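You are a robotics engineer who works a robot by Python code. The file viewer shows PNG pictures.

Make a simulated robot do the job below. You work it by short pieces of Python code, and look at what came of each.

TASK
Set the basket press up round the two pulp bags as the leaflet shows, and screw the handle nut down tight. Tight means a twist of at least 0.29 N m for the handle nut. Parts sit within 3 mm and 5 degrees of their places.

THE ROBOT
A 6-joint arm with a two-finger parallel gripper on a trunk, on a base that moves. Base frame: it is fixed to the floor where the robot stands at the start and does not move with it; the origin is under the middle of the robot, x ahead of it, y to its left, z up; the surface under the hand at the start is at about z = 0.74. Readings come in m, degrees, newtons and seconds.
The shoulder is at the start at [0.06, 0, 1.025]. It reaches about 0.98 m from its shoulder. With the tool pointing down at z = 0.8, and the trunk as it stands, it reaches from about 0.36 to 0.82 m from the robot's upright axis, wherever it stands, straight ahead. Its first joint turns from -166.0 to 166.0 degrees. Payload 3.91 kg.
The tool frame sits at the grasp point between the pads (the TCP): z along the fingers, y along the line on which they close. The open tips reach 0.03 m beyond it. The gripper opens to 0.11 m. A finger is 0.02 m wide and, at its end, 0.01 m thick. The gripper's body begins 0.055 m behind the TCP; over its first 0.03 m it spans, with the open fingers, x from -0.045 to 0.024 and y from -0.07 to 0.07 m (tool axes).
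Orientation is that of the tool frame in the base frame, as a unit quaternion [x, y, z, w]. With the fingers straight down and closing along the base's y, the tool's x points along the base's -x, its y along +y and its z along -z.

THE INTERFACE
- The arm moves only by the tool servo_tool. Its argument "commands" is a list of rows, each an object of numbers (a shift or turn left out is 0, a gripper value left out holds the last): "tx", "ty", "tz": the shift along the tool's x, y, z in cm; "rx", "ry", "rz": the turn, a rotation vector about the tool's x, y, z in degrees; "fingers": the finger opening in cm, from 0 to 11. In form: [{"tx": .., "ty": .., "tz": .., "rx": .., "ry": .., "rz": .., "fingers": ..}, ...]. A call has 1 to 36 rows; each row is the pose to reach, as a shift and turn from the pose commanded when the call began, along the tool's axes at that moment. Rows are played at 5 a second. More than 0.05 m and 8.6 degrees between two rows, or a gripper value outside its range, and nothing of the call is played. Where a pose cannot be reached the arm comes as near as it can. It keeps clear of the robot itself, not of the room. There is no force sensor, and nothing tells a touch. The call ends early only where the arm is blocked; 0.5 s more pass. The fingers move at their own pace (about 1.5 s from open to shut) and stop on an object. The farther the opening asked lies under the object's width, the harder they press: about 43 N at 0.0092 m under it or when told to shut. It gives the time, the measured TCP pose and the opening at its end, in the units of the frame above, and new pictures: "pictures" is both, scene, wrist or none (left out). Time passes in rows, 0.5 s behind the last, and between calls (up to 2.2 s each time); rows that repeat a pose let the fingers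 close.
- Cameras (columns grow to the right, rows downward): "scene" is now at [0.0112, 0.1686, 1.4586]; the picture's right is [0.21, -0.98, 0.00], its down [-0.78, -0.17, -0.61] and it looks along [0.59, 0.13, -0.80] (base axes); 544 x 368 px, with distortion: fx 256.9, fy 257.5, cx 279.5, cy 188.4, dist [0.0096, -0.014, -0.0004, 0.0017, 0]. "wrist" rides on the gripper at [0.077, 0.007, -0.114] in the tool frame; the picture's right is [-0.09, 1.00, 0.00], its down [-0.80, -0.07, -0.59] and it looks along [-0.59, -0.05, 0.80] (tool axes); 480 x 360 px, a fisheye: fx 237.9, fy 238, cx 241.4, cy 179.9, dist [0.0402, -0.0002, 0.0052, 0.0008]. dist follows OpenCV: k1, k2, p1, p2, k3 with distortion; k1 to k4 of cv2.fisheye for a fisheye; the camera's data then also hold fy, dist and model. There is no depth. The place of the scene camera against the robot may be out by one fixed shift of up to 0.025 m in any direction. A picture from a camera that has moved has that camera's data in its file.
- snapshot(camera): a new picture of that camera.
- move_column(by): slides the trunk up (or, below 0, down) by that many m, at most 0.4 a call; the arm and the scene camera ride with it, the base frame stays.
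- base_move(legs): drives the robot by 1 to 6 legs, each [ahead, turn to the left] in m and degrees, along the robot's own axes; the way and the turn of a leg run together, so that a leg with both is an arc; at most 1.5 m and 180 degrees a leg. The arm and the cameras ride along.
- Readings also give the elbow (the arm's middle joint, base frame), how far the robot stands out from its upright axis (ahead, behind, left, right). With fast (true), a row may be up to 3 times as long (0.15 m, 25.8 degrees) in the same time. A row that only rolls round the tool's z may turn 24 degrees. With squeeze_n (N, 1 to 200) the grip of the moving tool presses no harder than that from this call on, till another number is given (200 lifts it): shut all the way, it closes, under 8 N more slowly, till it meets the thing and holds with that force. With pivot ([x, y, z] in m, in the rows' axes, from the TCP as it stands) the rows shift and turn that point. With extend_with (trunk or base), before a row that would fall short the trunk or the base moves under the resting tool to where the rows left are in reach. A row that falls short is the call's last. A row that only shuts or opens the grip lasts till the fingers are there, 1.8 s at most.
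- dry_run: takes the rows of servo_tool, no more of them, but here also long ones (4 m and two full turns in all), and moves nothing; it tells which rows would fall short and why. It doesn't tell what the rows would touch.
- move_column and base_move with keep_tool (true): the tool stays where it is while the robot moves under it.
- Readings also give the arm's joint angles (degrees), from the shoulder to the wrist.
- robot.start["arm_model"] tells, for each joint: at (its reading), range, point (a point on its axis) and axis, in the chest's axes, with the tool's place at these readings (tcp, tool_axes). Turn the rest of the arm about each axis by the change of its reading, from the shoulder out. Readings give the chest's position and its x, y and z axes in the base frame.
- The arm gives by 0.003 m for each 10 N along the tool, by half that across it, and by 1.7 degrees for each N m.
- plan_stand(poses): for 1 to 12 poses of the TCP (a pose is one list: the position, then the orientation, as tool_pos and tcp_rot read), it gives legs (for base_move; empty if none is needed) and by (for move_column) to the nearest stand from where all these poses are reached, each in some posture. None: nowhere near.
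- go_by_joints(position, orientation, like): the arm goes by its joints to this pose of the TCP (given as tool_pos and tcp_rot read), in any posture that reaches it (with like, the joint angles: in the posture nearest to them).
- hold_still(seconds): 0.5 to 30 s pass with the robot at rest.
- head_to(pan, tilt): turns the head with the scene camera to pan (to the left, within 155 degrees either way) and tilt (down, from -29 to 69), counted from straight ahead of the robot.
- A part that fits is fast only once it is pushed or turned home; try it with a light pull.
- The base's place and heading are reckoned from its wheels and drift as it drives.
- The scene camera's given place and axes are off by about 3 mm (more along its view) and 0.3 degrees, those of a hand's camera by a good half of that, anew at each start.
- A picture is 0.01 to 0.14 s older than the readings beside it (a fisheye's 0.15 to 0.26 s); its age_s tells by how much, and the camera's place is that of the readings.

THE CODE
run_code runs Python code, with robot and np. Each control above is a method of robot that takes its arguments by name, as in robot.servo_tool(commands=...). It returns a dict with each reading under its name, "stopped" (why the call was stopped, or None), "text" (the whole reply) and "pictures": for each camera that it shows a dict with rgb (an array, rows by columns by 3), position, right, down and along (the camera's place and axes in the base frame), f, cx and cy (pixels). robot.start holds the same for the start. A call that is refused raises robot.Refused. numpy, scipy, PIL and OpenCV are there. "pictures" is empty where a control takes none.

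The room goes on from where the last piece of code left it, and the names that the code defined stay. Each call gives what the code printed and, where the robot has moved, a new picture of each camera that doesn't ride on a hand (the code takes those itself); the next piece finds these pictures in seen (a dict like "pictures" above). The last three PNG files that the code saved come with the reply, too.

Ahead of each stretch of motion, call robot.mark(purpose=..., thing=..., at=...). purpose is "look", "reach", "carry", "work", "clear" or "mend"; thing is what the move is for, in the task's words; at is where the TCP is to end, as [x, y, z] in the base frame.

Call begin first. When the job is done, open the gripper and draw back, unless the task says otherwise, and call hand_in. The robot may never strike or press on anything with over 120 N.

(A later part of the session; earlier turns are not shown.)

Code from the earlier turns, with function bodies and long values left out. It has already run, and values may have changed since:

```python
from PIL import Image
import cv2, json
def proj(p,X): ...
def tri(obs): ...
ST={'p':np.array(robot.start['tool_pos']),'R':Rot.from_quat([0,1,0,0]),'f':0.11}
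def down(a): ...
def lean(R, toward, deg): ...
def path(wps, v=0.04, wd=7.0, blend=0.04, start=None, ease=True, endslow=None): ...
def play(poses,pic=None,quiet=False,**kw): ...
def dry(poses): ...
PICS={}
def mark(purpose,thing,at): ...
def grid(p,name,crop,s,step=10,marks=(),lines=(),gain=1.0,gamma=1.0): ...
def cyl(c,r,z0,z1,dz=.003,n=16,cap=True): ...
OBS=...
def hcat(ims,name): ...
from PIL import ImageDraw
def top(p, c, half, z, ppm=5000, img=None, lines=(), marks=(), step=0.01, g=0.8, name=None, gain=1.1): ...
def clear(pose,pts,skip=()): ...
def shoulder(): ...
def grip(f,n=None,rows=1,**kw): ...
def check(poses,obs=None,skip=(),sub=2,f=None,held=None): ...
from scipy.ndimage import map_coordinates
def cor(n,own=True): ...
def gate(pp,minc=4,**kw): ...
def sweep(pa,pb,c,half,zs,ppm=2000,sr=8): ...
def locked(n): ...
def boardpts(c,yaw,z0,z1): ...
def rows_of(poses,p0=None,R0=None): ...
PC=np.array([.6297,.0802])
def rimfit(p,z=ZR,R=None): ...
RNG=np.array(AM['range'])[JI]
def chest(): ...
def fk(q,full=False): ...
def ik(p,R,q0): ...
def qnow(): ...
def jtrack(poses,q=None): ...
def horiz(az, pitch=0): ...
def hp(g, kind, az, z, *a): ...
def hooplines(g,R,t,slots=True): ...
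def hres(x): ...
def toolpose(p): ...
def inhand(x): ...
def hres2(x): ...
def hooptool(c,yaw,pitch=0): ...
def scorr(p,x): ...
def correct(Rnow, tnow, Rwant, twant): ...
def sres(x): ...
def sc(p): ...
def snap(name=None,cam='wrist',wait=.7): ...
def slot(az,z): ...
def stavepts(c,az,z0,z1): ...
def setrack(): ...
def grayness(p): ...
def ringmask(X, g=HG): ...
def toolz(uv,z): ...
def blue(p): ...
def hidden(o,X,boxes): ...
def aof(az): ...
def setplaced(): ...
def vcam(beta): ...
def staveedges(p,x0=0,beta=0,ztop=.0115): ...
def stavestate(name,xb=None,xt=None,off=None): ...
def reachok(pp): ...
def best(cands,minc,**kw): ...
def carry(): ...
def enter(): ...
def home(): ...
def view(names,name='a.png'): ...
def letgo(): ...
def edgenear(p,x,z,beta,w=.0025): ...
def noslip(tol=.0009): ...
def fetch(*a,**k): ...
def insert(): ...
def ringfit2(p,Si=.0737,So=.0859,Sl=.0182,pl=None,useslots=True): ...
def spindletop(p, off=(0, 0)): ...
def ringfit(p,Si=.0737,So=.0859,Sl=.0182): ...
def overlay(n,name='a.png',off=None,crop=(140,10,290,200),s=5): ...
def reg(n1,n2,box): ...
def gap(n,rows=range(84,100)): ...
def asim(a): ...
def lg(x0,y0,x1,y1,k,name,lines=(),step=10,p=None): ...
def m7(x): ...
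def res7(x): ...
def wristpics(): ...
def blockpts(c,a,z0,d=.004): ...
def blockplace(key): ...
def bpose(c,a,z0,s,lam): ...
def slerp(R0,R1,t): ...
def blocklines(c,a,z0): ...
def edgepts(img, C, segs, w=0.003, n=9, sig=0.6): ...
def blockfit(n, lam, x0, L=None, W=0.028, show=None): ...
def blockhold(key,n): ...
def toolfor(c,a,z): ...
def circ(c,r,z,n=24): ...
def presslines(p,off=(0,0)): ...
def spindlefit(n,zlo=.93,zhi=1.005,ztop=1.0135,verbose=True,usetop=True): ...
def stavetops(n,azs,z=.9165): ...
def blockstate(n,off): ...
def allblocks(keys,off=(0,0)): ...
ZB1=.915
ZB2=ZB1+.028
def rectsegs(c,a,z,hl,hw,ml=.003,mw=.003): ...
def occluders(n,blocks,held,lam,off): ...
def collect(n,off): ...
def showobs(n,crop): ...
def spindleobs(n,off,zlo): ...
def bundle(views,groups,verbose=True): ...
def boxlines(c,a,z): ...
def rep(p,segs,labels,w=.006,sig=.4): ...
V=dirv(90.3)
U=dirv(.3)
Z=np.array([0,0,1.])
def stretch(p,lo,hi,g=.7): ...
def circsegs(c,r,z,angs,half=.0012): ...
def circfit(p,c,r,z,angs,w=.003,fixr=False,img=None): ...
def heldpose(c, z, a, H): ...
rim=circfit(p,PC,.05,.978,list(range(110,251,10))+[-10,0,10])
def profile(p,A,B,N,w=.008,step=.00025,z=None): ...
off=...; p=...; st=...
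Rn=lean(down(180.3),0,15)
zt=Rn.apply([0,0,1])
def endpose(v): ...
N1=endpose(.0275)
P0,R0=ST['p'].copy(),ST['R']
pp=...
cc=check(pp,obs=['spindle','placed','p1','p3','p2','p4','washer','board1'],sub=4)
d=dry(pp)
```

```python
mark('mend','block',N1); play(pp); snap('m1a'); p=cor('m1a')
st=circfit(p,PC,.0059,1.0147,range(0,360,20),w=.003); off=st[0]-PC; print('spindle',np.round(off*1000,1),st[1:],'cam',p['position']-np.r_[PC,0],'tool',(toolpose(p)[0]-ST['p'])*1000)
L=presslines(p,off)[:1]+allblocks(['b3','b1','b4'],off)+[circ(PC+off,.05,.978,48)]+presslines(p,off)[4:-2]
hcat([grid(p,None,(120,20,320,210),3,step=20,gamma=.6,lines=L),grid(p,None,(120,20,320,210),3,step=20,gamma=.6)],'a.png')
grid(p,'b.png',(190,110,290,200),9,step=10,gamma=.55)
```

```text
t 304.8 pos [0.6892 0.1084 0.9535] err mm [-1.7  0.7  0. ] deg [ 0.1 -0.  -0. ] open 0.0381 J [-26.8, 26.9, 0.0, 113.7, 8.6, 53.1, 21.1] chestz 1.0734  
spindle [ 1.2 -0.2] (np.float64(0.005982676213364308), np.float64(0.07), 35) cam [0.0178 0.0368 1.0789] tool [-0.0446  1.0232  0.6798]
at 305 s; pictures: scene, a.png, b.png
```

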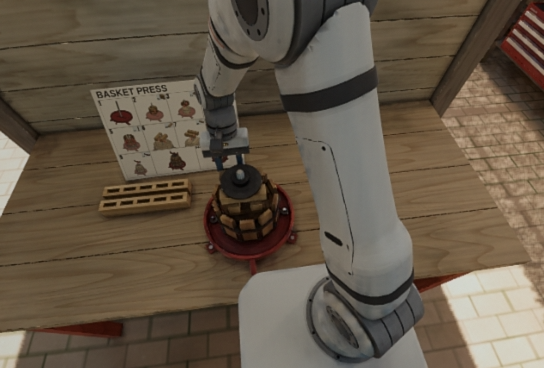

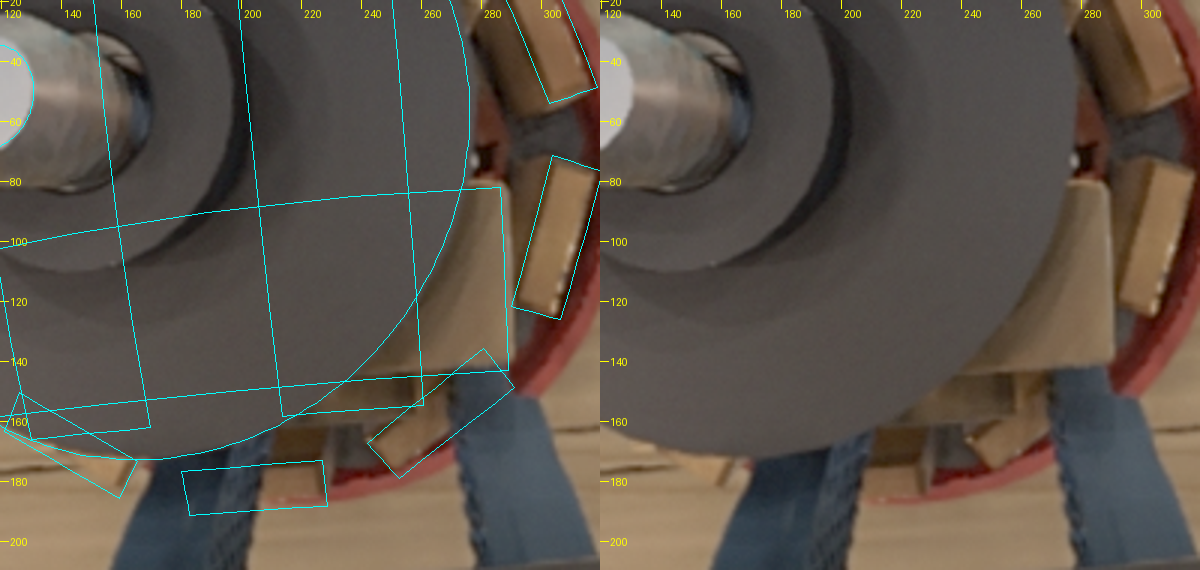

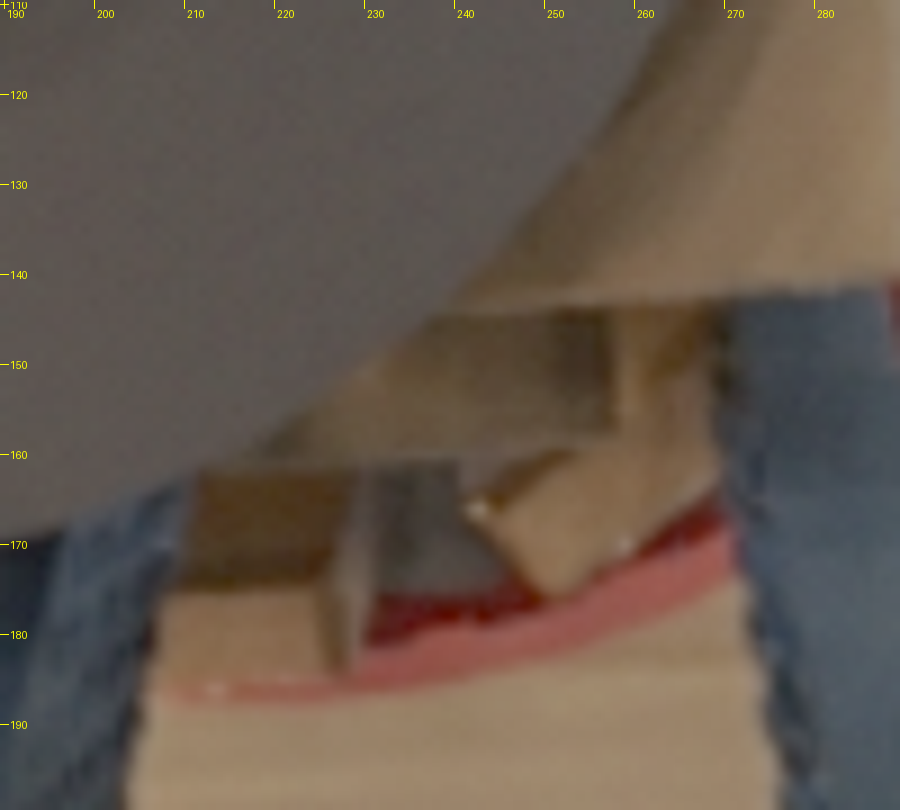

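```python
r=grip(0.0,200); assert .024<r['opening']<.030
play([(ST['p']+[-.0012,-.0002,0],ST['R'],0.),(ST['p']+[-.0025,-.0004,0],ST['R'],0.)])
snap('m1b'); p=cor('m1b')
st=circfit(p,PC,.0059,1.0147,range(0,360,20),w=.003); off=st[0]-PC; print('spindle',np.round(off*1000,1),st[1:],'tool',(toolpose(p)[0]-ST['p'])*1000)
L=presslines(p,off)[:1]+allblocks(['b3','b1','b4'],off)+[circ(PC+off,.05,.978,48)]+presslines(p,off)[4:-2]
hcat([grid(p,None,(180,70,320,200),4.3,step=20,gamma=.6,lines=L),grid(p,None,(180,70,320,200),4.3,step=20,gamma=.6)],'a.png')
```

```text
t 305.6 pos [0.6894 0.1084 0.9533] err mm [-1.6  0.7 -0.2] deg [ 0.1 -0.  -0. ] open 0.0269 J [-26.9, 26.9, 0.0, 113.7, 8.6, 53.1, 21.2] chestz 1.0734  
t 306.3 pos [0.6886 0.1073 0.9531] err mm [ 0.1 -0.  -0.4] deg [ 0.1 -0.1 -0. ] open 0.0269 J [-26.9, 26.6, 0.0, 114.1, 8.7, 52.8, 21.2] chestz 1.0734  
spindle [ 0.4 -0.1] (np.float64(0.005986282481243807), np.float64(0.04), 36) tool [0.6605 1.9081 0.0422]
at 306 s; pictures: scene, a.png
```

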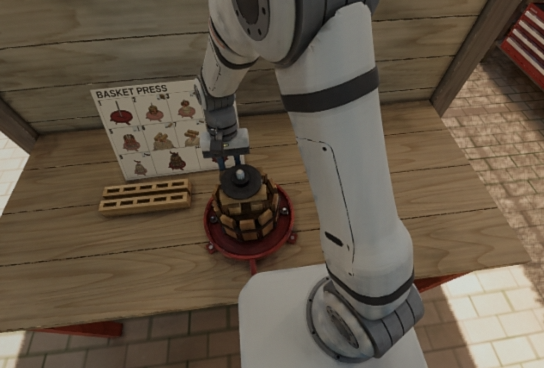

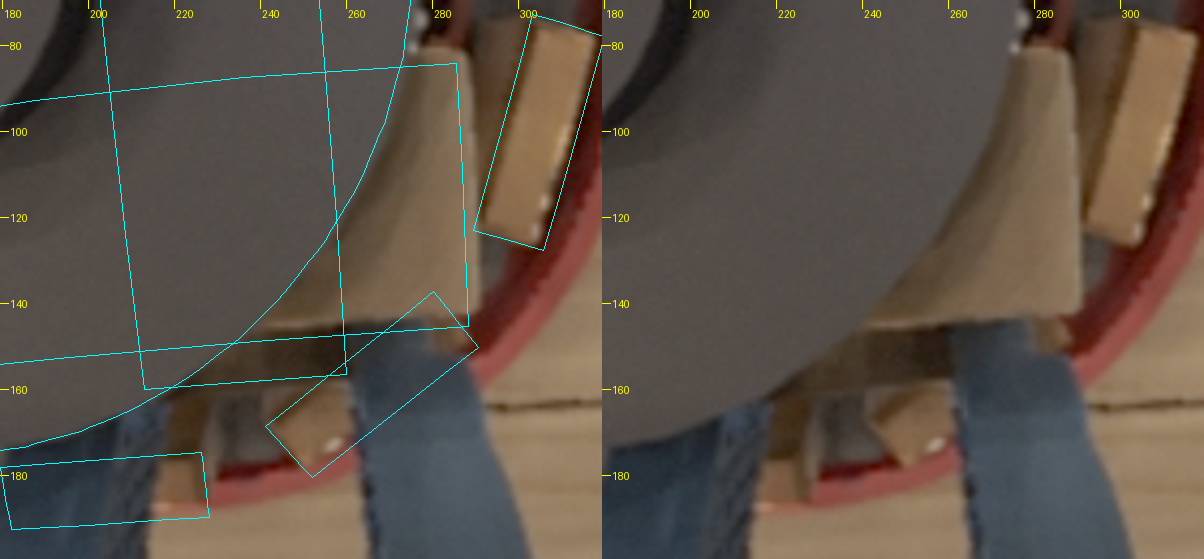

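```python
grip(.038); snap('m1c')
def endview(n,crop,name=None,s=4.3):
    p=cor(n); st=circfit(p,PC,.0059,1.0147,range(0,360,20),w=.003); off=st[0]-PC; print('spindle',np.round(off*1000,1),st[1:],'tool rel',np.round((toolpose(p)[0]-np.r_[off,0]-ST['p'])*1000,1))
    L=presslines(p,off)[:1]+allblocks(['b3','b1','b4'],off)+[circ(PC+off,.05,.978,48)]+presslines(p,off)[4:-2]
    hcat([grid(p,None,crop,s,step=20,gamma=.6,lines=L),grid(p,None,crop,s,step=20,gamma=.6)],name or 'a.png'); return p,off
p,off=endview('m1c',(180,70,320,200)); c3=np.r_[PC+off,0]
def prof(p,off,nm,a,b,N,w=.005): c3=np.r_[PC+off,0]; f=lambda t:c3+U*t[0]+V*t[1]+Z*t[2]; print('  ',nm,profile(p,f(a),f(b),N,w))
for n in('m1a','m1c'):
    p=cor(n); off=circfit(p,PC,.0059,1.0147,range(0,360,20),w=.003)[0]-PC; print(n)
    prof(p,off,'b1 end',(.0545,.02,.943),(.0545,.03,.943),U); prof(p,off,'b1 outer',(.049,.042,.943),(.054,.042,.943),V)
    prof(p,off,'b4 outer',(.042,.035,.971),(.042,.05,.971),U); prof(p,off,'b4 inner',(.014,.0505,.971),(.014,.054,.971),U); prof(p,off,'b4 end',(.017,.0545,.971),(.039,.0545,.971),V)
    prof(p,off,'stave0',(.0798,.010,.9165),(.0798,.015,.9165),U,.008)
```

```text
t 306.8 pos [0.6876 0.1067 0.9536] err mm [-0.8 -0.6  0.1] deg [ 0.  -0.1 -0. ] open 0.0381 J [-26.9, 26.4, 0.0, 114.3, 8.7, 52.8, 21.2] chestz 1.0735  
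spindle [1.  0.2] (np.float64(0.005988720622207784), np.float64(0.3), 36) tool rel [-2.2  0.3  0.3]
m1a
   b1 end [(-3.7, 0.38), (2.8, -2.9)]
   b1 outer [(-1.2, 4.24), (0.0, -1.77)]
   b4 outer [(-4.0, 0.63), (-0.7, -7.13), (4.0, 0.79)]
   b4 inner [(-3.2, -4.46), (-1.2, 12.87), (2.5, 0.57)]
   b4 end [(-4.2, 1.18), (-2.2, 1.17), (1.3, -12.97), (4.0, 1.38)]
   stave0 [(-4.5, 5.02), (-1.5, 0.92), (3.5, -1.83), (5.0, 3.07)]
m1c
   b1 end [(-4.2, -0.95), (-2.0, -1.01), (-0.7, 1.08), (0.8, -1.51)]
   b1 outer [(-3.7, -0.45), (-2.7, -0.47), (-0.2, 3.12), (3.3, -3.65), (4.5, 2.28)]
   b4 outer [(-2.0, -7.42), (1.3, 0.66), (3.3, 1.96)]
   b4 inner [(-4.5, 4.52), (-2.2, 9.81), (1.3, 0.85), (3.0, 0.74), (4.5, 0.46)]
   b4 end [(-4.5, 1.55), (0.8, -10.34), (2.8, 1.56)]
   stave0 [(-5.0, 8.26), (0.0, -0.38), (3.0, 3.9), (5.8, 0.5)]
at 307 s; pictures: scene, a.png
```

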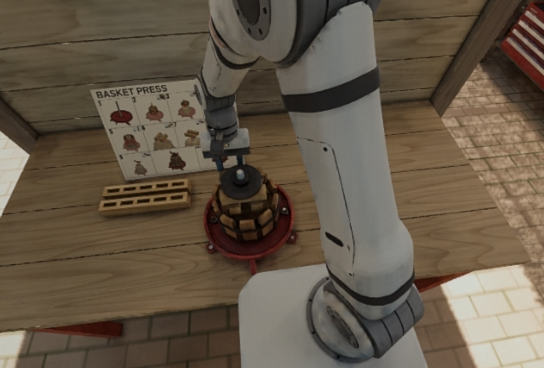

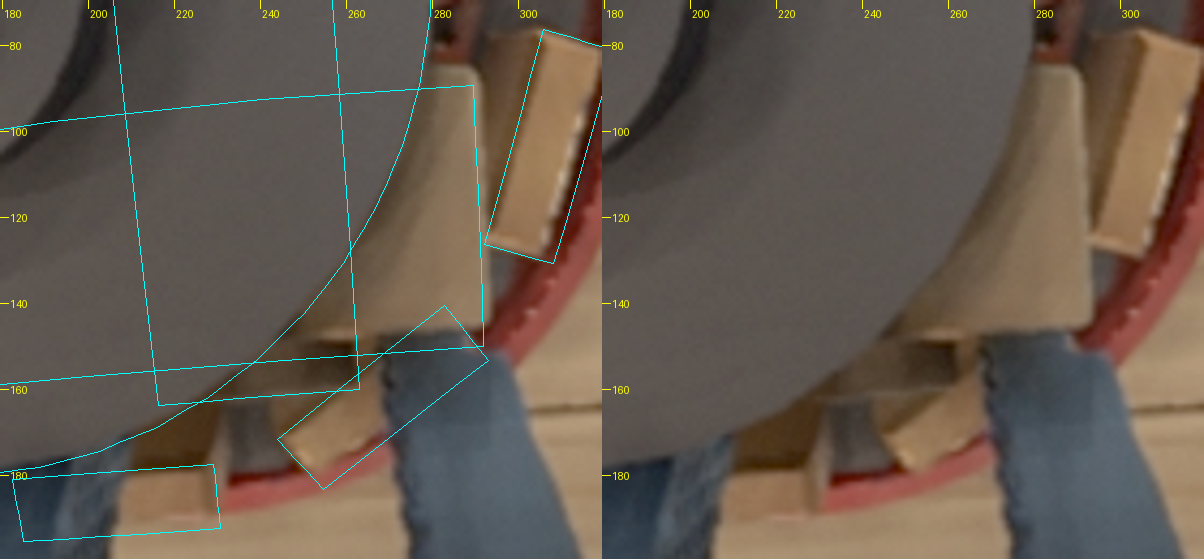

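```python
N3=endpose(-.0287)+[.0008,.0003,0]; P0=ST['p'].copy()
pp=path([(P0-zt*.029+[.002,0,0],None,None,.018),(N3-zt*.029+[.002,0,0],None,None,.025),(N3,None,None,.013)],blend=.005)
OBS['p1']=blockpts(PC+[.0003,.028],.3,ZB1,.002)
cc=check(pp,obs=['spindle','placed','p1','p3','p2','p4','washer','board1'],sub=4); print(len(pp),cc)
assert all(v[0]>1.3 for v in cc.values())
mark('mend','block',N3); play(pp); snap('m3a'); p,off=endview('m3a',(160,70,300,200))
prof(p,off,'b3 end',(.0545,-.038,.943),(.0545,-.03,.943),U); prof(p,off,'b3 outer',(.049,-.042,.943),(.054,-.042,.943),V)
prof(p,off,'b4 outer',(.042,-.035,.971),(.042,-.05,.971),U); prof(p,off,'b4 inner',(.014,-.0505,.971),(.014,-.053,.971),U); prof(p,off,'b4 end',(.02,-.0545,.971),(.039,-.0545,.971),V)
```

```text
8 {'spindle': (33.3, 'tip-', 0), 'placed': (5.4, 'tip-', 7), 'p1': (3.5, 'tip+', 2), 'p3': (4.9, 'tip-', 5), 'p4': (3.7, 'tip+', 0), 'washer': (1.8, 'fin-', 0), 'board1': (11.5, 'tip+', 7)}
t 308.9 pos [0.6911 0.0509 0.9539] err mm [-0.6 -0.9  0.4] deg [ 0.  -0.1 -0. ] open 0.0381 J [-20.6, 24.4, 0.0, 117.9, 6.9, 51.9, 16.0] chestz 1.0734  
spindle [-0.4  0.4] (np.float64(0.005914450045363257), np.float64(0.27), 35) tool rel [-1.1  1.3  1.1]
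   b3 end [(-2.5, 0.98), (1.0, 1.61), (2.3, -3.1), (4.0, 2.57)]
   b3 outer [(-4.0, -0.8), (-2.2, 1.2), (0.0, 1.82), (2.3, -0.45)]
   b4 outer [(-1.0, -11.56), (1.8, -0.58), (3.8, 0.37)]
   b4 inner [(-4.0, 1.17), (-0.7, 10.31), (3.8, 0.44)]
   b4 end [(-1.0, -1.63), (0.5, 8.13), (1.8, -3.93)]
at 309 s; pictures: scene, a.png
```

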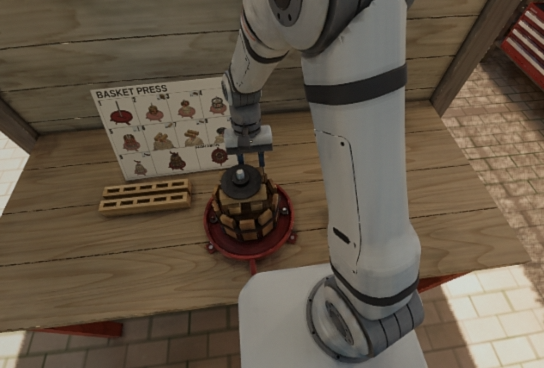

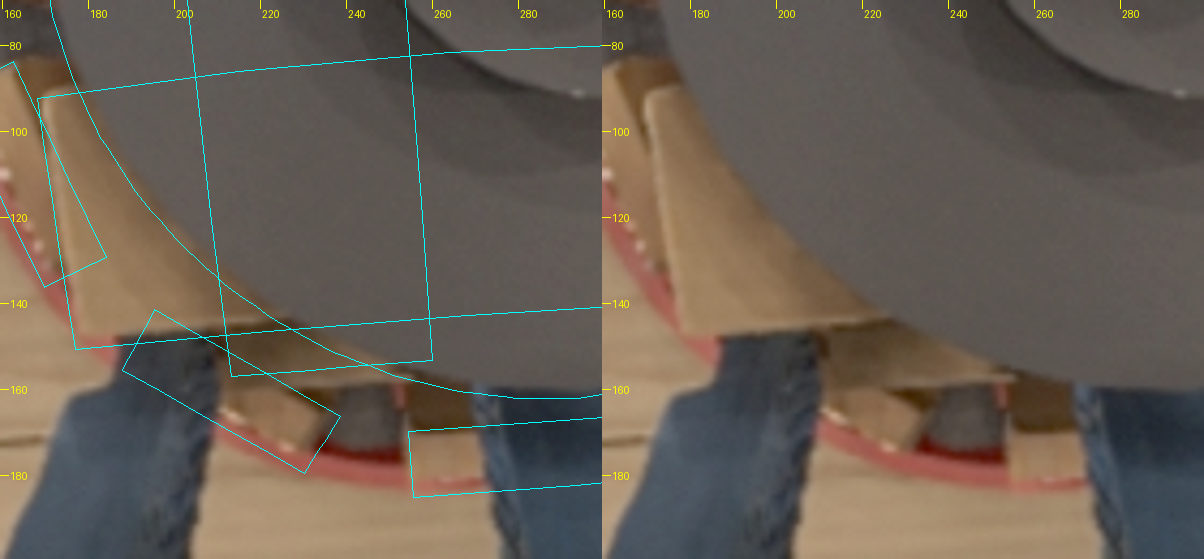

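```python
play([(ST['p']+[0,-.0008,0],ST['R'],0.03)]); r=grip(0.0,200); assert .024<r['opening']<.030
play([(ST['p']+[-.0014,0,0],ST['R'],0.)]); grip(.038); snap('m3b'); p,off=endview('m3b',(160,70,300,200))
prof(p,off,'b3 end',(.0545,-.038,.943),(.0545,-.03,.943),U); prof(p,off,'b3 outer',(.049,-.042,.943),(.054,-.042,.943),V)
prof(p,off,'b4 outer',(.042,-.035,.971),(.042,-.05,.971),U); prof(p,off,'b4 inner',(.014,-.0505,.971),(.014,-.053,.971),U); prof(p,off,'b4 end',(.02,-.0545,.971),(.039,-.0545,.971),V)
```

```text
t 309.5 pos [0.6904 0.0509 0.9548] err mm [-1.3 -0.1  1.3] deg [ 0.  -0.1 -0. ] open 0.0301 J [-20.5, 24.4, 0.0, 117.9, 6.8, 51.8, 15.9] chestz 1.0734  
t 310.3 pos [0.6905 0.0509 0.9547] err mm [-1.2 -0.1  1.2] deg [ 0.  -0.1 -0. ] open 0.027 J [-20.5, 24.4, 0.0, 117.9, 6.8, 51.8, 15.9] chestz 1.0734  
t 310.9 pos [0.6905 0.0509 0.9547] err mm [ 0.2 -0.1  1.2] deg [ 0.  -0.1 -0. ] open 0.027 J [-20.5, 24.4, 0.0, 118.0, 6.8, 51.8, 15.9] chestz 1.0734  
t 311.6 pos [0.6904 0.0513 0.9541] err mm [0.  0.3 0.6] deg [ 0.  -0.1 -0. ] open 0.0377 J [-20.5, 24.3, 0.0, 118.1, 6.8, 51.7, 15.9] chestz 1.0734  
spindle [-0.5 -0.9] (np.float64(0.0062325769738028475), np.float64(0.53), 36) tool rel [-1.   1.7 -0.4]
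   b3 end [(-3.5, -0.49), (2.0, 1.5), (4.3, 1.49)]
   b3 outer [(-3.5, -0.65), (-2.2, 0.46), (0.0, 1.0), (1.8, 0.4), (4.5, 0.78)]
   b4 outer [(-4.2, 0.39), (-0.7, -9.66), (3.0, 0.84)]
   b4 inner [(-4.0, 1.28), (-2.0, 0.52), (-0.2, 5.52), (4.0, -0.61)]
   b4 end [(-4.5, 0.48), (-2.2, -2.03), (0.8, 6.32), (2.0, -3.81)]
at 312 s; pictures: scene, a.png
```

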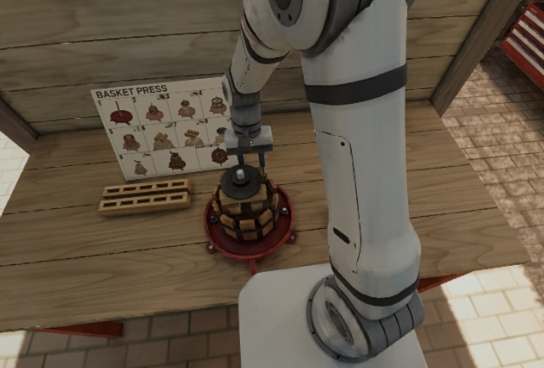

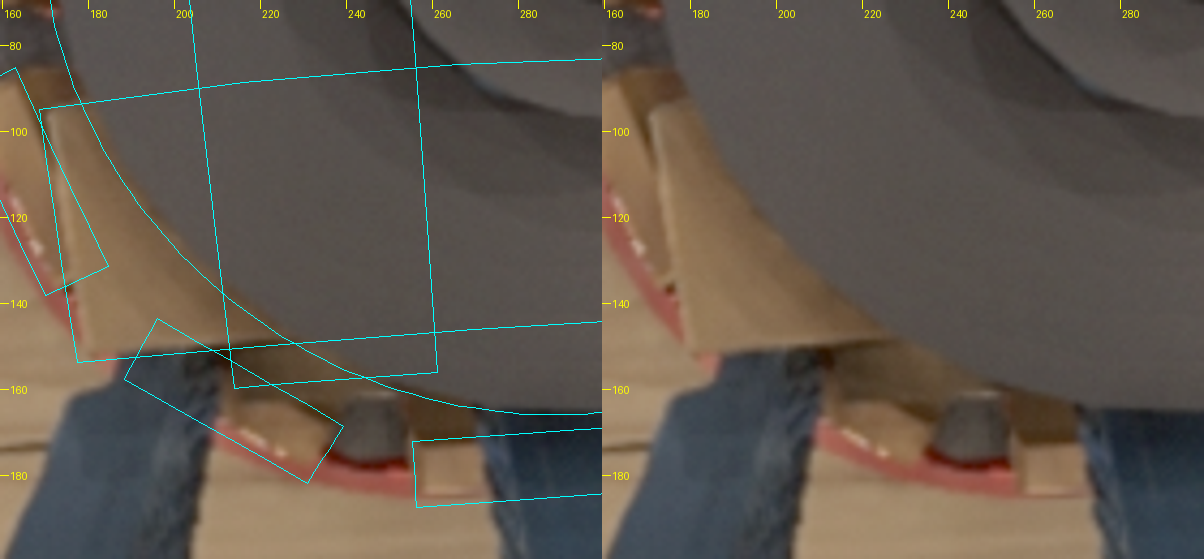

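```python
r=grip(0.0,200); assert .024<r['opening']<.030
P0=ST['p'].copy()
play([(P0+[-.0014,0,0],ST['R'],0.),(P0+[-.0027,0,0],ST['R'],0.)])
play([(P0+[-.0014,0,0],ST['R'],.038)]); snap('m3c'); p,off=endview('m3c',(160,70,300,200))
prof(p,off,'b3 end',(.0545,-.038,.943),(.0545,-.03,.943),U); prof(p,off,'b3 outer',(.049,-.042,.943),(.054,-.042,.943),V)
prof(p,off,'b4 outer',(.042,-.035,.971),(.042,-.05,.971),U); prof(p,off,'b4 inner',(.014,-.0505,.971),(.014,-.053,.971),U); prof(p,off,'b4 end',(.02,-.0545,.971),(.039,-.0545,.971),V)
```

```text
t 312.5 pos [0.6906 0.0513 0.954 ] err mm [0.3 0.3 0.5] deg [ 0.  -0.1 -0. ] open 0.0267 J [-20.5, 24.4, 0.0, 118.1, 6.8, 51.7, 15.9] chestz 1.0734  
t 313.3 pos [0.6866 0.0512 0.954 ] err mm [-1.   0.2  0.5] deg [-0.  -0.2 -0. ] open 0.0267 J [-20.6, 24.0, 0.0, 118.7, 6.9, 51.4, 16.1] chestz 1.0734  
t 314.2 pos [0.6877 0.0526 0.9543] err mm [-1.2  1.6  0.8] deg [ 0.1 -0.  -0. ] open 0.0379 J [-20.7, 24.1, 0.0, 118.3, 6.9, 51.6, 16.1] chestz 1.0735  
spindle [1.4 0.1] (np.float64(0.006254960640398671), np.float64(0.45), 36) tool rel [-1.5  2.   0.4]
   b3 end [(-4.2, -0.42), (0.5, -2.87)]
   b3 outer [(-2.0, 1.75), (-0.2, -0.62), (4.3, 0.53)]
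   b4 outer [(-2.5, -8.21), (1.5, 0.73), (3.8, 1.46)]
   b4 inner [(-2.2, 2.53), (1.8, 0.49), (3.5, 1.12)]
   b4 end [(-2.0, -1.44), (-0.2, 5.68), (4.3, -0.6)]
at 314 s; pictures: scene, a.png
```

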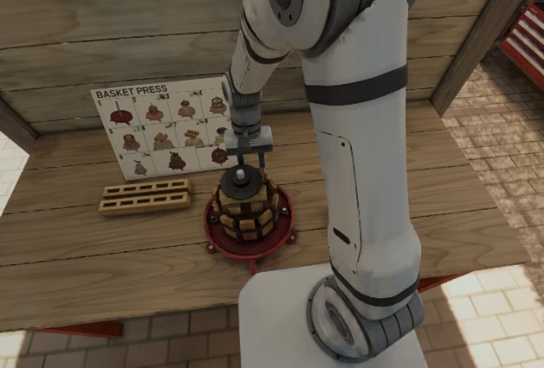

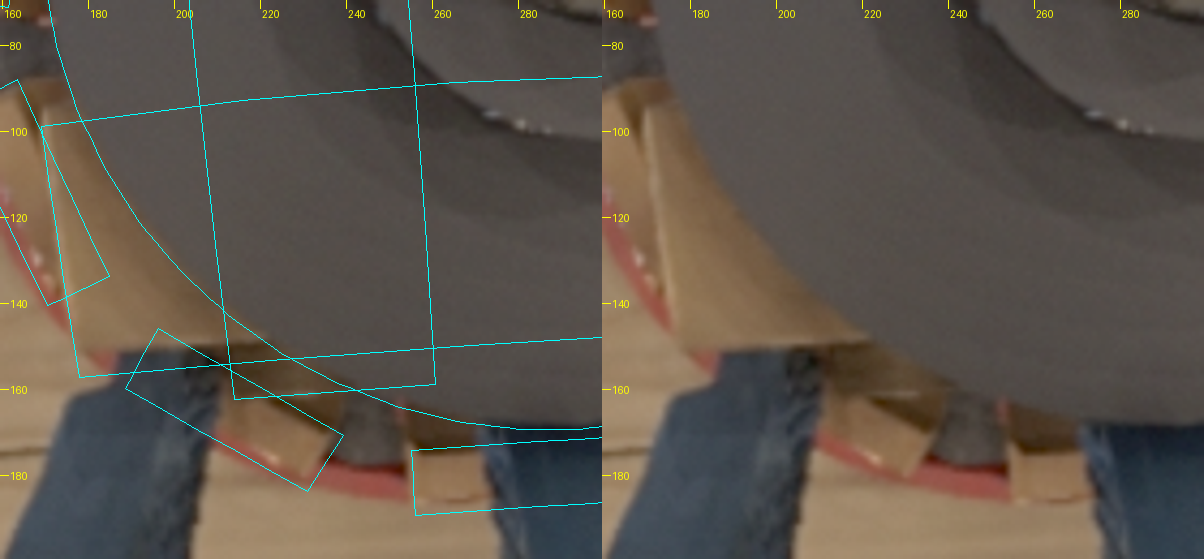

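```python
OBS['p3']=blockpts(PC+[.0005,-.0287],.3,ZB1,.002); OBS['p4']=blockpts(PC+[.0258,.0003],90.3,ZB2,.002); OBS['p2']=blockpts(PC+[-.0285,0],90.3,ZB2,.002)
OBS['washer']=np.r_[cyl(PC+[-.0005,.0005],.0505,.971,.978,n=80),cyl(PC,.021,.978,.992,n=30)]
R4=lean(down(90.3),270.3,25); z4=R4.apply([0,0,1]); x4=R4.apply([1,0,0])
N4=np.r_[PC+[.0265,-.0435],.947]-.01*x4-.03*z4; P0,R0=ST['p'].copy(),ST['R']
pp=path([(P0-zt*.034+[.004,0,0],None,None,.018),(np.r_[PC+[.07,-.075],1.01],slerp(R0,R4,.55),.038),(N4-z4*.036+[0,-.004,0],R4,.038,.025),(N4,R4,.038,.012)],blend=[.008,.02,.008],wd=8.2)
cc=check(pp,obs=['spindle','placed','p1','p3','p2','p4','washer'],sub=4); d=dry(pp); print(len(pp),cc,d,reachok(pp)); print(np.round(jtrack(pp)[-1]))
```

```text
17 {'spindle': (33.7, 'tip+', 0), 'placed': (6.8, 'tip-', 0), 'p1': (14.5, 'tip+', 0), 'p3': (4.0, 'tip+', 16), 'p2': (7.7, 'fin-', 16), 'p4': (4.5, 'tip-', 16), 'washer': (3.5, 'fin+', 0)} every row is in reach True
[ -6.  12. 138.  45.  36.  58.]
at 314 s; pictures: scene
```

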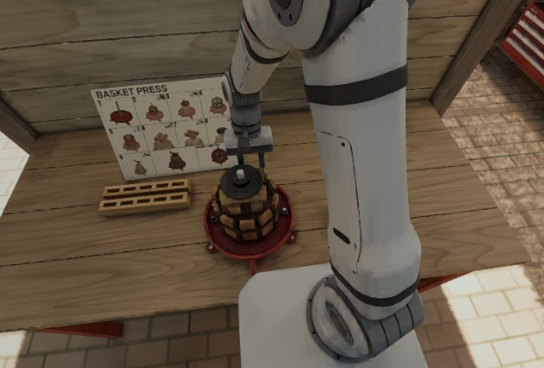

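```python
mark('mend','block',N4); play(pp); snap('m4a')
def endview2(n,crop,s=4.3):
    p=cor(n); st=circfit(p,PC,.0059,1.0147,range(0,360,20),w=.003); off=st[0]-PC; print('spindle',np.round(off*1000,1),st[1:],'tool rel',np.round((toolpose(p)[0]-np.r_[off,0]-ST['p'])*1000,1),'cam',np.round(p['position']-np.r_[PC,0],3))
    L=presslines(p,off)[:1]+allblocks(['b3','b2','b4'],off)+[circ(PC+off,.05,.978,48)]+presslines(p,off)[4:-2]
    hcat([grid(p,None,crop,s,step=20,gamma=.6,lines=L),grid(p,None,crop,s,step=20,gamma=.6)],'a.png'); return p,off
p,off=endview2('m4a',(90,0,320,200),2.7)
def upper(p,off):
    prof(p,off,'b4 outer',(.042,-.035,.971),(.042,-.05,.971),U); prof(p,off,'b4 inner',(.014,-.0505,.971),(.014,-.053,.971),U); prof(p,off,'b4 end',(.02,-.0545,.971),(.039,-.0545,.971),V)
    prof(p,off,'b4 outer far',(.042,.035,.971),(.042,.05,.971),U)
    prof(p,off,'b2 outer',(-.042,-.035,.971),(-.042,-.05,.971),U); prof(p,off,'b2 end',(-.02,-.0545,.971),(-.039,-.0545,.971),V)
upper(p,off)
```

```text
t 317.9 pos [0.6558 0.0145 0.9704] err mm [-0.5 -0.4  0.4] deg [-0.2  0.1  0.2] open 0.0379 J [-6.3, 12.1, 0.0, 137.5, 45.0, 36.3, 58.4] chestz 1.0734  
spindle [ 1.  -0.6] (np.float64(0.006003123045254528), np.float64(0.43), 35) tool rel [-1.8  0.4  1.3] cam [ 0.035 -0.044  1.102]
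   b4 outer [(-3.2, -8.92), (0.3, 1.28), (2.3, 0.8), (3.8, -0.57)]
   b4 inner [(-4.2, -3.13), (-2.7, 8.34), (0.8, 1.42), (4.0, 1.61)]
   b4 end [(0.8, 14.32)]
   b4 outer far []
   b2 outer [(-3.5, 1.26), (0.0, 2.98), (1.3, -2.22)]
   b2 end [(-2.0, -1.14), (0.0, 11.51), (3.5, -0.94)]
at 318 s; pictures: scene, a.png
```

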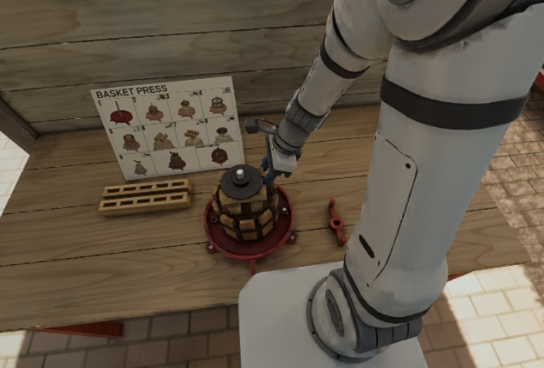

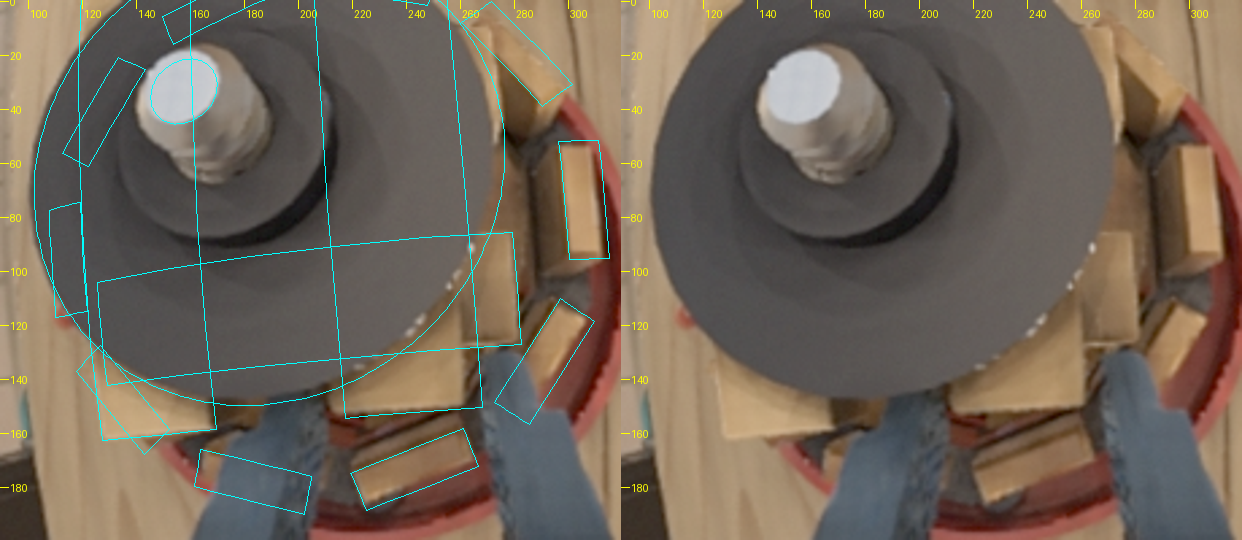

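```python
r=grip(0.0,200); assert .024<r['opening']<.030
P0=ST['p'].copy()
play([(P0+[.0017,0,0],ST['R'],0.),(P0+[.0035,-.0002,0],ST['R'],0.)]); snap('m4b'); p,off=endview2('m4b',(90,0,320,200),2.7); upper(p,off)
```

```text
t 318.9 pos [0.6565 0.0142 0.9708] err mm [ 0.2 -0.7  0.8] deg [-0.1  0.   0.2] open 0.0272 J [-6.2, 12.0, 0.0, 137.5, 44.9, 36.3, 58.4] chestz 1.0735  
t 319.5 pos [0.6589 0.0139 0.9713] err mm [-0.9 -0.8  1.3] deg [-0.2  0.1  0.3] open 0.0272 J [-6.1, 12.4, 0.0, 136.9, 44.5, 36.7, 58.5] chestz 1.0734  
spindle [ 2.1 -1.3] (np.float64(0.006062314841668958), np.float64(0.32), 34) tool rel [-3.8  0.8  1.3] cam [ 0.037 -0.044  1.102]
   b4 outer [(-3.7, 1.55), (-2.0, -8.85), (2.5, 1.68), (4.0, 1.88)]
   b4 inner [(-2.2, 5.58), (0.0, 1.63), (2.8, 1.74)]
   b4 end [(-0.2, 10.57)]
   b4 outer far []
   b2 outer [(-3.2, 1.14), (0.0, 3.24), (1.3, -1.89), (3.5, -0.93)]
   b2 end [(-3.5, -2.17), (-1.2, 12.02), (3.5, -1.34)]
at 320 s; pictures: scene, a.png
```

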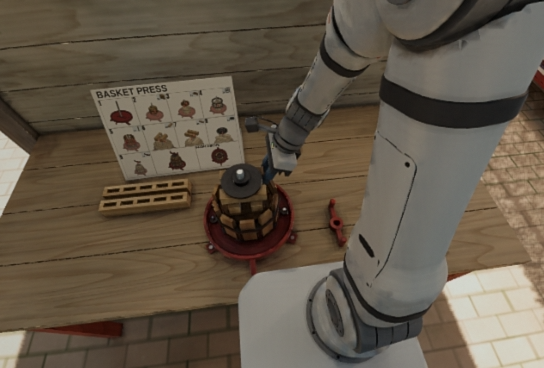

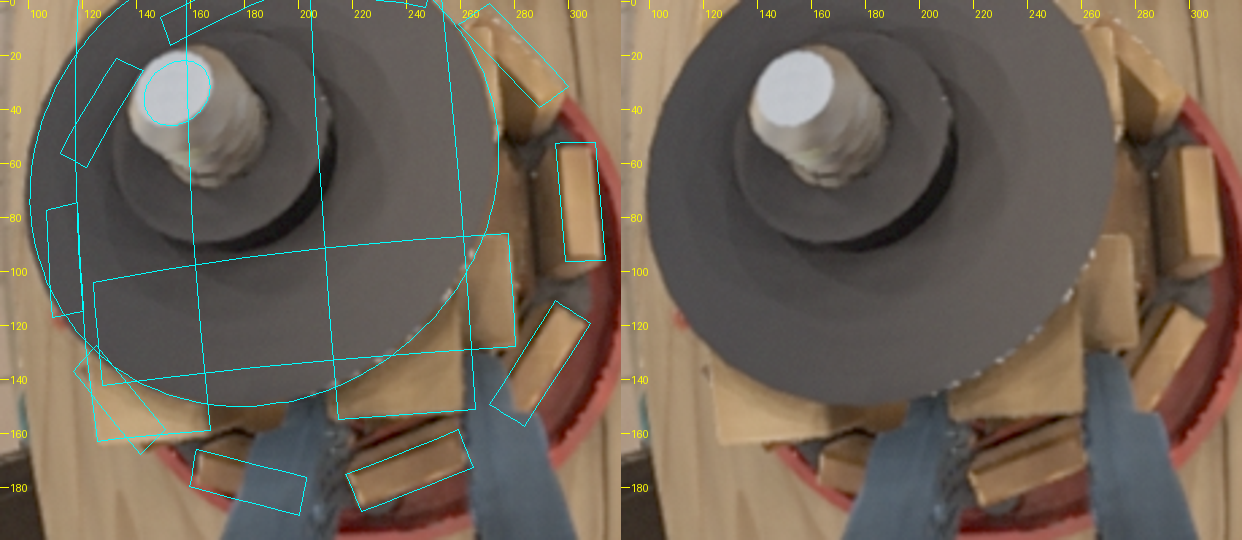

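```python
play([(ST['p']+[.0019,.0001,0],ST['R'],0.)]); snap('m4c'); p,off=endview2('m4c',(90,0,320,200),2.7); upper(p,off)
```

```text
t 320.1 pos [0.66   0.0138 0.9709] err mm [-1.7 -1.1  0.9] deg [-0.2  0.1  0.3] open 0.0272 J [-6.2, 12.6, 0.0, 136.7, 44.5, 36.7, 58.5] chestz 1.0735  
spindle [ 1.5 -1. ] (np.float64(0.00603524789208988), np.float64(0.4), 35) tool rel [-2.9  1.2  0.7] cam [ 0.039 -0.044  1.101]
   b4 outer [(-3.7, 0.77), (-1.2, 0.86), (0.8, -7.99)]
   b4 inner [(-4.0, -1.27), (-2.2, 0.99), (0.8, 5.95), (3.5, 1.06)]
   b4 end [(0.3, 10.45)]
   b4 outer far []
   b2 outer [(-3.0, -2.36), (0.3, 3.79), (1.5, -1.87)]
   b2 end [(-2.5, -2.26), (-0.7, 10.76), (4.5, -1.11)]
at 320 s; pictures: scene, a.png
```

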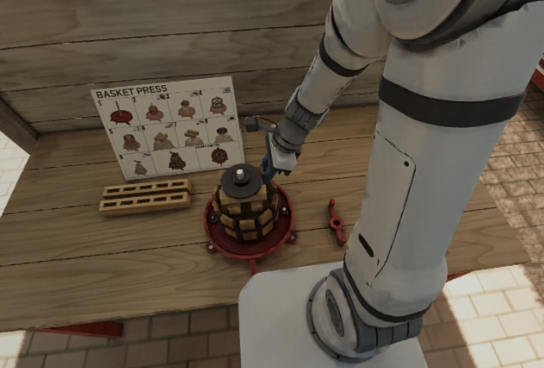

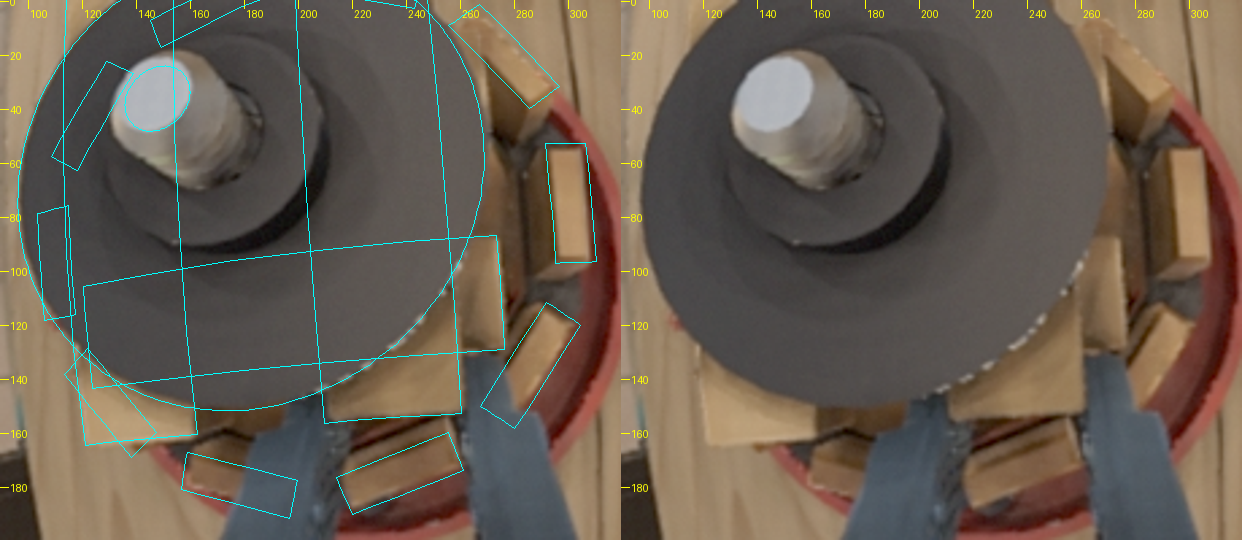

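```python
mark('clear','block',ST['p']-z4*.035)
play([(ST['p']+[-.0012,0,0],ST['R'],.038)]); snap('m4d'); p=cor('m4d'); off=circfit(p,PC,.0059,1.0147,range(0,360,20),w=.003)[0]-PC; upper(p,off)
NC=np.array([.585,-.185])
hcat([top(cor(n),NC,(.09,.04),.765,4000,step=.02,g=.6) for n in('f252','h252','b1c')]+[top(sc(PICS['s_b4']),NC,(.09,.04),.765,4000,step=.02,g=.6)],'a.png')
hcat([grid(cor('f252'),None,(355,5,425,125),6,step=10,gamma=.6),grid(cor('b1d'),None,(25,35,95,145),6,step=10,gamma=.6),grid(sc(PICS['s_b4']),None,(320,190,355,255),10,step=10,gamma=.6)],'b.png')
```

```text
t 321.0 pos [0.6608 0.0136 0.9701] err mm [ 0.3 -1.2  0.1] deg [-0.   0.2 -0.1] open 0.0382 J [-6.2, 12.6, 0.0, 136.9, 45.0, 36.3, 58.5] chestz 1.0734  
   b4 outer [(-3.7, 0.86), (0.5, -10.81), (3.8, 0.98)]
   b4 inner [(-3.5, 1.12), (-0.7, -1.1), (1.0, 8.0)]
   b4 end [(-3.5, -0.8), (0.5, 13.11)]
   b4 outer far []
   b2 outer [(-2.2, -2.46), (0.0, 4.44), (1.3, -2.59)]
   b2 end [(-2.2, -2.27), (-0.2, 9.57)]
at 321 s; pictures: scene, a.png, b.png
```

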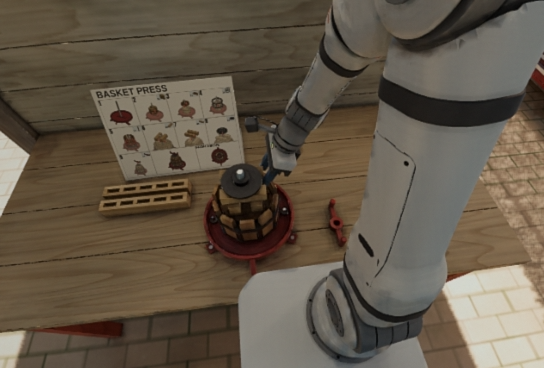

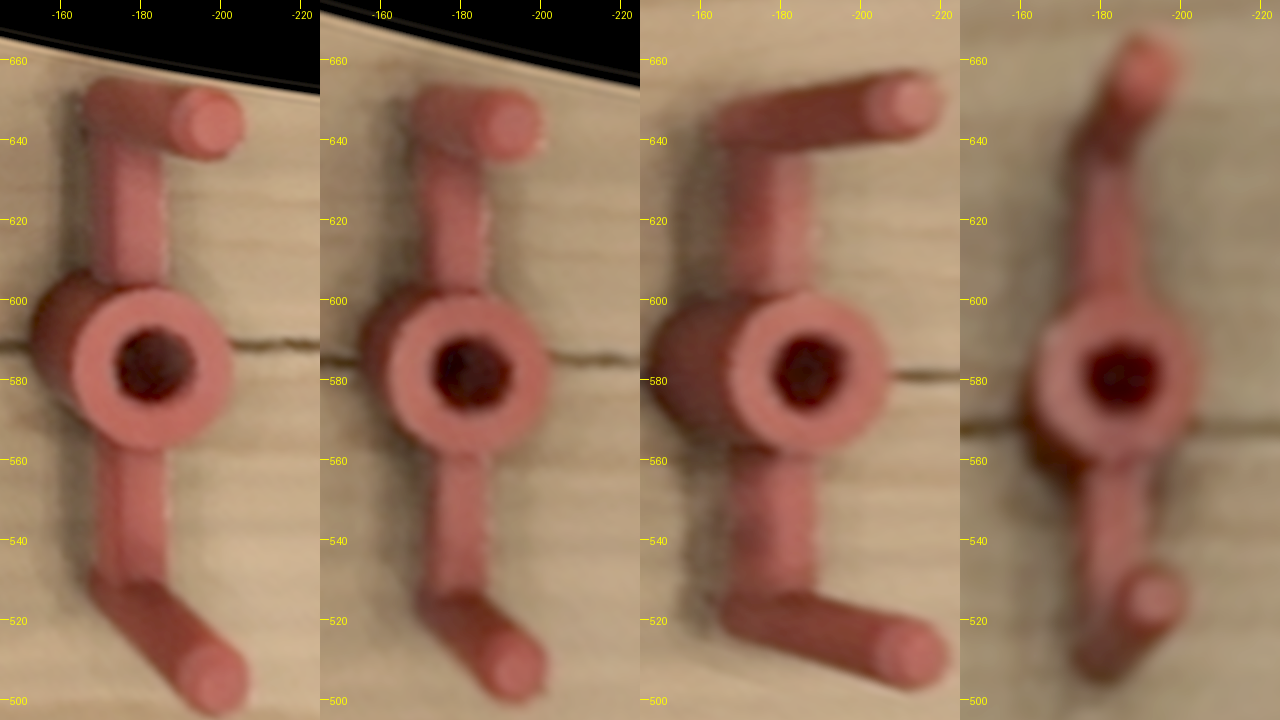

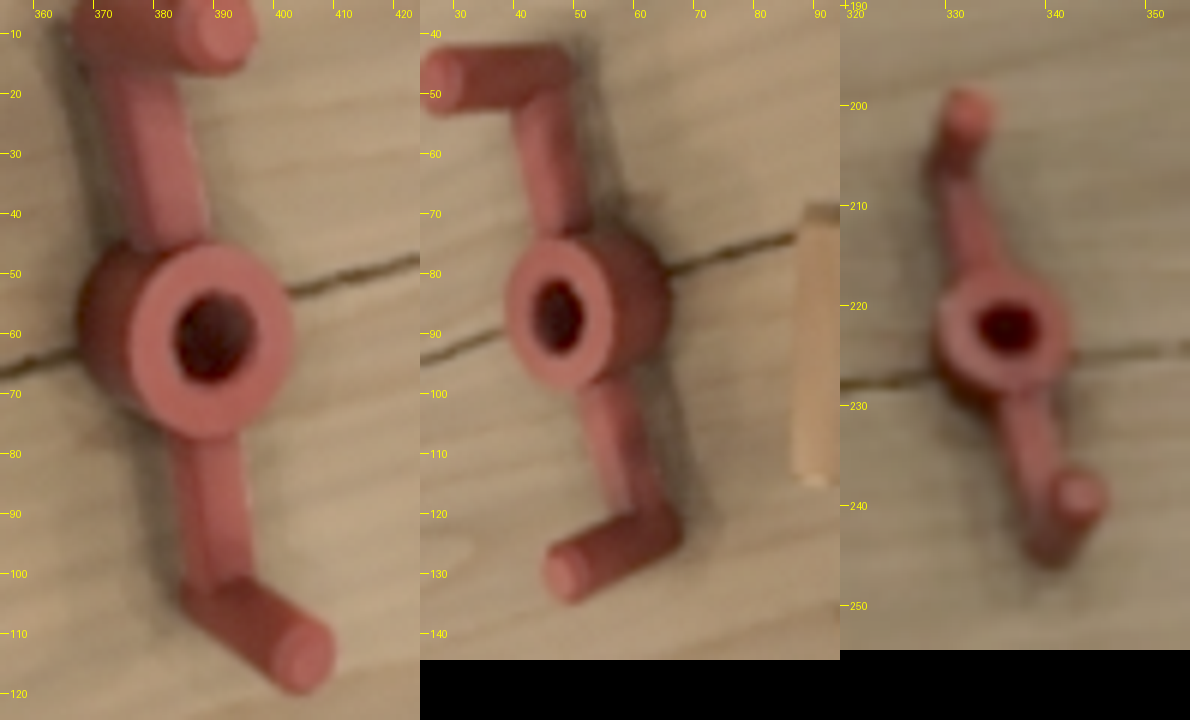

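```python
PP={'f252':cor('f252'),'h252':cor('h252'),'b1c':cor('b1c'),'s':sc(PICS['s_b4'])}
def unrect(x,y): return np.array([.675-y/4000,-.145-x/4000,.765])
for nm,pts in(('hub',[(155,366),(151,374),(170,372),(161,377)]),('far knob',[(209,123),(191,124),(265,103),(184,70)]),('near knob',[(214,680),(195,668),(272,657),(193,597)])):
    X,e=tri([(q,proj(q,unrect(*xy))) for q,xy in zip(PP.values(),pts)]); print(nm,np.round(X,4),[tuple(a.tolist()) for a in e])
q=PP['b1c']
for nm,x,y in(('hub base silhouette',10,372),('arm top near edge',120,230),('arm bottom near edge',88,230),('arm top far edge',172,230),('knob base',75,130)):
    X=unrect(x,y); o=q['position']; print(nm,[ (z,round(float((o+(X-o)*(z-o[2])/(X[2]-o[2]))[1]),4)) for z in(.74,.745,.75,.755,.76)])
NC=np.array([.582,-.182]); 
for lam in(0,5,10):
    R_=lean(down(180),-15,lam); X=np.r_[NC,.776]; print(lam,np.round(ik(X,R_,[15,40,120,0,20,-15]),1),np.linalg.norm(X+R_.apply([0,0,-.2045])-shoulder()))
print(RNG, OBS['chest'].min(0),OBS['chest'].max(0))
```

```text
hub [ 0.5819 -0.1848  0.7648] [(0.8, 1.0), (1.0, -0.5), (1.2, -0.5), (-0.3, -0.3)]
far knob [ 0.6457 -0.1833  0.789 ] [(1.1, 0.8), (0.6, -0.2), (1.1, -0.3), (-0.2, -0.2)]
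near knob [ 0.5181 -0.1851  0.7885] [(0.9, 0.8), (0.9, -0.3), (1.3, -0.3), (-0.4, -0.1)]
hub base silhouette [(0.74, -0.1689), (0.745, -0.1646), (0.75, -0.1603), (0.755, -0.1561), (0.76, -0.1518)]
arm top near edge [(0.74, -0.1986), (0.745, -0.1939), (0.75, -0.1892), (0.755, -0.1844), (0.76, -0.1797)]
arm bottom near edge [(0.74, -0.19), (0.745, -0.1854), (0.75, -0.1808), (0.755, -0.1762), (0.76, -0.1716)]
arm top far edge [(0.74, -0.2126), (0.745, -0.2077), (0.75, -0.2028), (0.755, -0.1979), (0.76, -0.1929)]
knob base [(0.74, -0.1864), (0.745, -0.1819), (0.75, -0.1774), (0.755, -0.1728), (0.76, -0.1683)]
0 [ 15.4  40.6 147.8   0.   -8.5 -14.8] 0.28743388457688485
5 [ 15.4  40.7 145.1  -1.4  -0.8 -13.4] 0.30459356231616996
10 [ 15.5  41.2 142.2   0.3   6.6 -15.1] 0.32215622231459545
[[-164.  164.]
 [ -84.  118.]
 [   2.  147.]
 [-164.  164.]
 [-115.  115.]
 [-172.  172.]] [ 0.1   -0.335  0.825] [0.432 0.108 0.92 ]
at 321 s; pictures: none, as the robot has not moved
```

```python
NC=np.array([.582,-.184]); Rg=down(180.8); G=np.r_[NC,.777]; P0,R0=ST['p'].copy(),ST['R']
wN=[(P0-z4*.04+[0,-.004,0],None,None,.02),(np.array([.62,-.12,.96]),slerp(R0,Rg,.75),.056),(G+[.003,0,.13],Rg,.056),(G,Rg,.056,.025)]
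pp=path(wN,blend=[.012,.05,.02],wd=8.2,v=.044)
print(len(pp),dry(pp)); print(np.round(jtrack(pp)))
def unroll(n,z0=.91,z1=1.016,ppm=7000):
    p=cor(n); off=spindlefit(n,verbose=False)[:2]; pc=PC+off; d=p['position'][:2]-pc; a0=np.degrees(np.arctan2(d[1],d[0]))
    A,Zs=np.meshgrid(np.radians(a0+np.linspace(-70,70,150)),np.arange(z1,z0,-1/ppm)); X=np.stack([pc[0]+.0087*np.cos(A),pc[1]+.0087*np.sin(A),Zs],-1).reshape(-1,3)
    uv=proj(p,X).astype(np.float32).reshape(*A.shape,2); im=Image.fromarray((255*(cv2.remap(p['rgb'],uv[...,0],uv[...,1],cv2.INTER_CUBIC)/255.)**.8).astype(np.uint8)); d=ImageDraw.Draw(im)
    for z in np.arange(.91,1.016,.01): d.text((0,(z1-z)*ppm-5),'-%d'%round(z*1000),fill='yellow')
    return im
hcat([unroll(n) for n in('b3c','b3d','b1c','b1d','b2e','b4c')],'a.png')
```

```text
20 would fall short: row 14, 15, 16, 17, 18, 19, 20 (row 14: joint 3 at its end (1 is at the shoulder); short by 0.023 m and 5.0 degrees; the last pose is in reach with the trunk moved by 0.05 m; with extend_with the robot looks for a place from which the rows are in reach)
[[ -6.  12. 137.  44.  37.  59.]
 [ -4.  10. 136.  41.  40.  61.]
 [ -2.   8. 136.  37.  43.  60.]
 [ -1.   8. 136.  34.  43.  53.]
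 [  0.   8. 136.  30.  43.  47.]
 [  1.   9. 136.  27.  43.  41.]
 [  2.   9. 137.  23.  42.  35.]
 [  3.   9. 138.  20.  41.  29.]
 [  4.   9. 139.  17.  40.  22.]
 [  5.   9. 140.  13.  38.  16.]
 [  6.   9. 141.  10.  35.   9.]
 [  8.  10. 144.   7.  31.   2.]
 [ 11.  11. 146.   4.  25.  -6.]
 [ 15.  14. 149.   1.  18. -14.]
 [ 16.  19. 150.   0.  11. -16.]
 [ 16.  24. 150.   0.   6. -16.]
 [ 16.  29. 150.  -0.   1. -16.]
 [ 16.  34. 149.   0.  -3. -16.]
 [ 16.  39. 148.   0.  -7. -16.]
 [ 16.  40. 148.   0.  -8. -16.]]
at 321 s; pictures: scene, a.png
```

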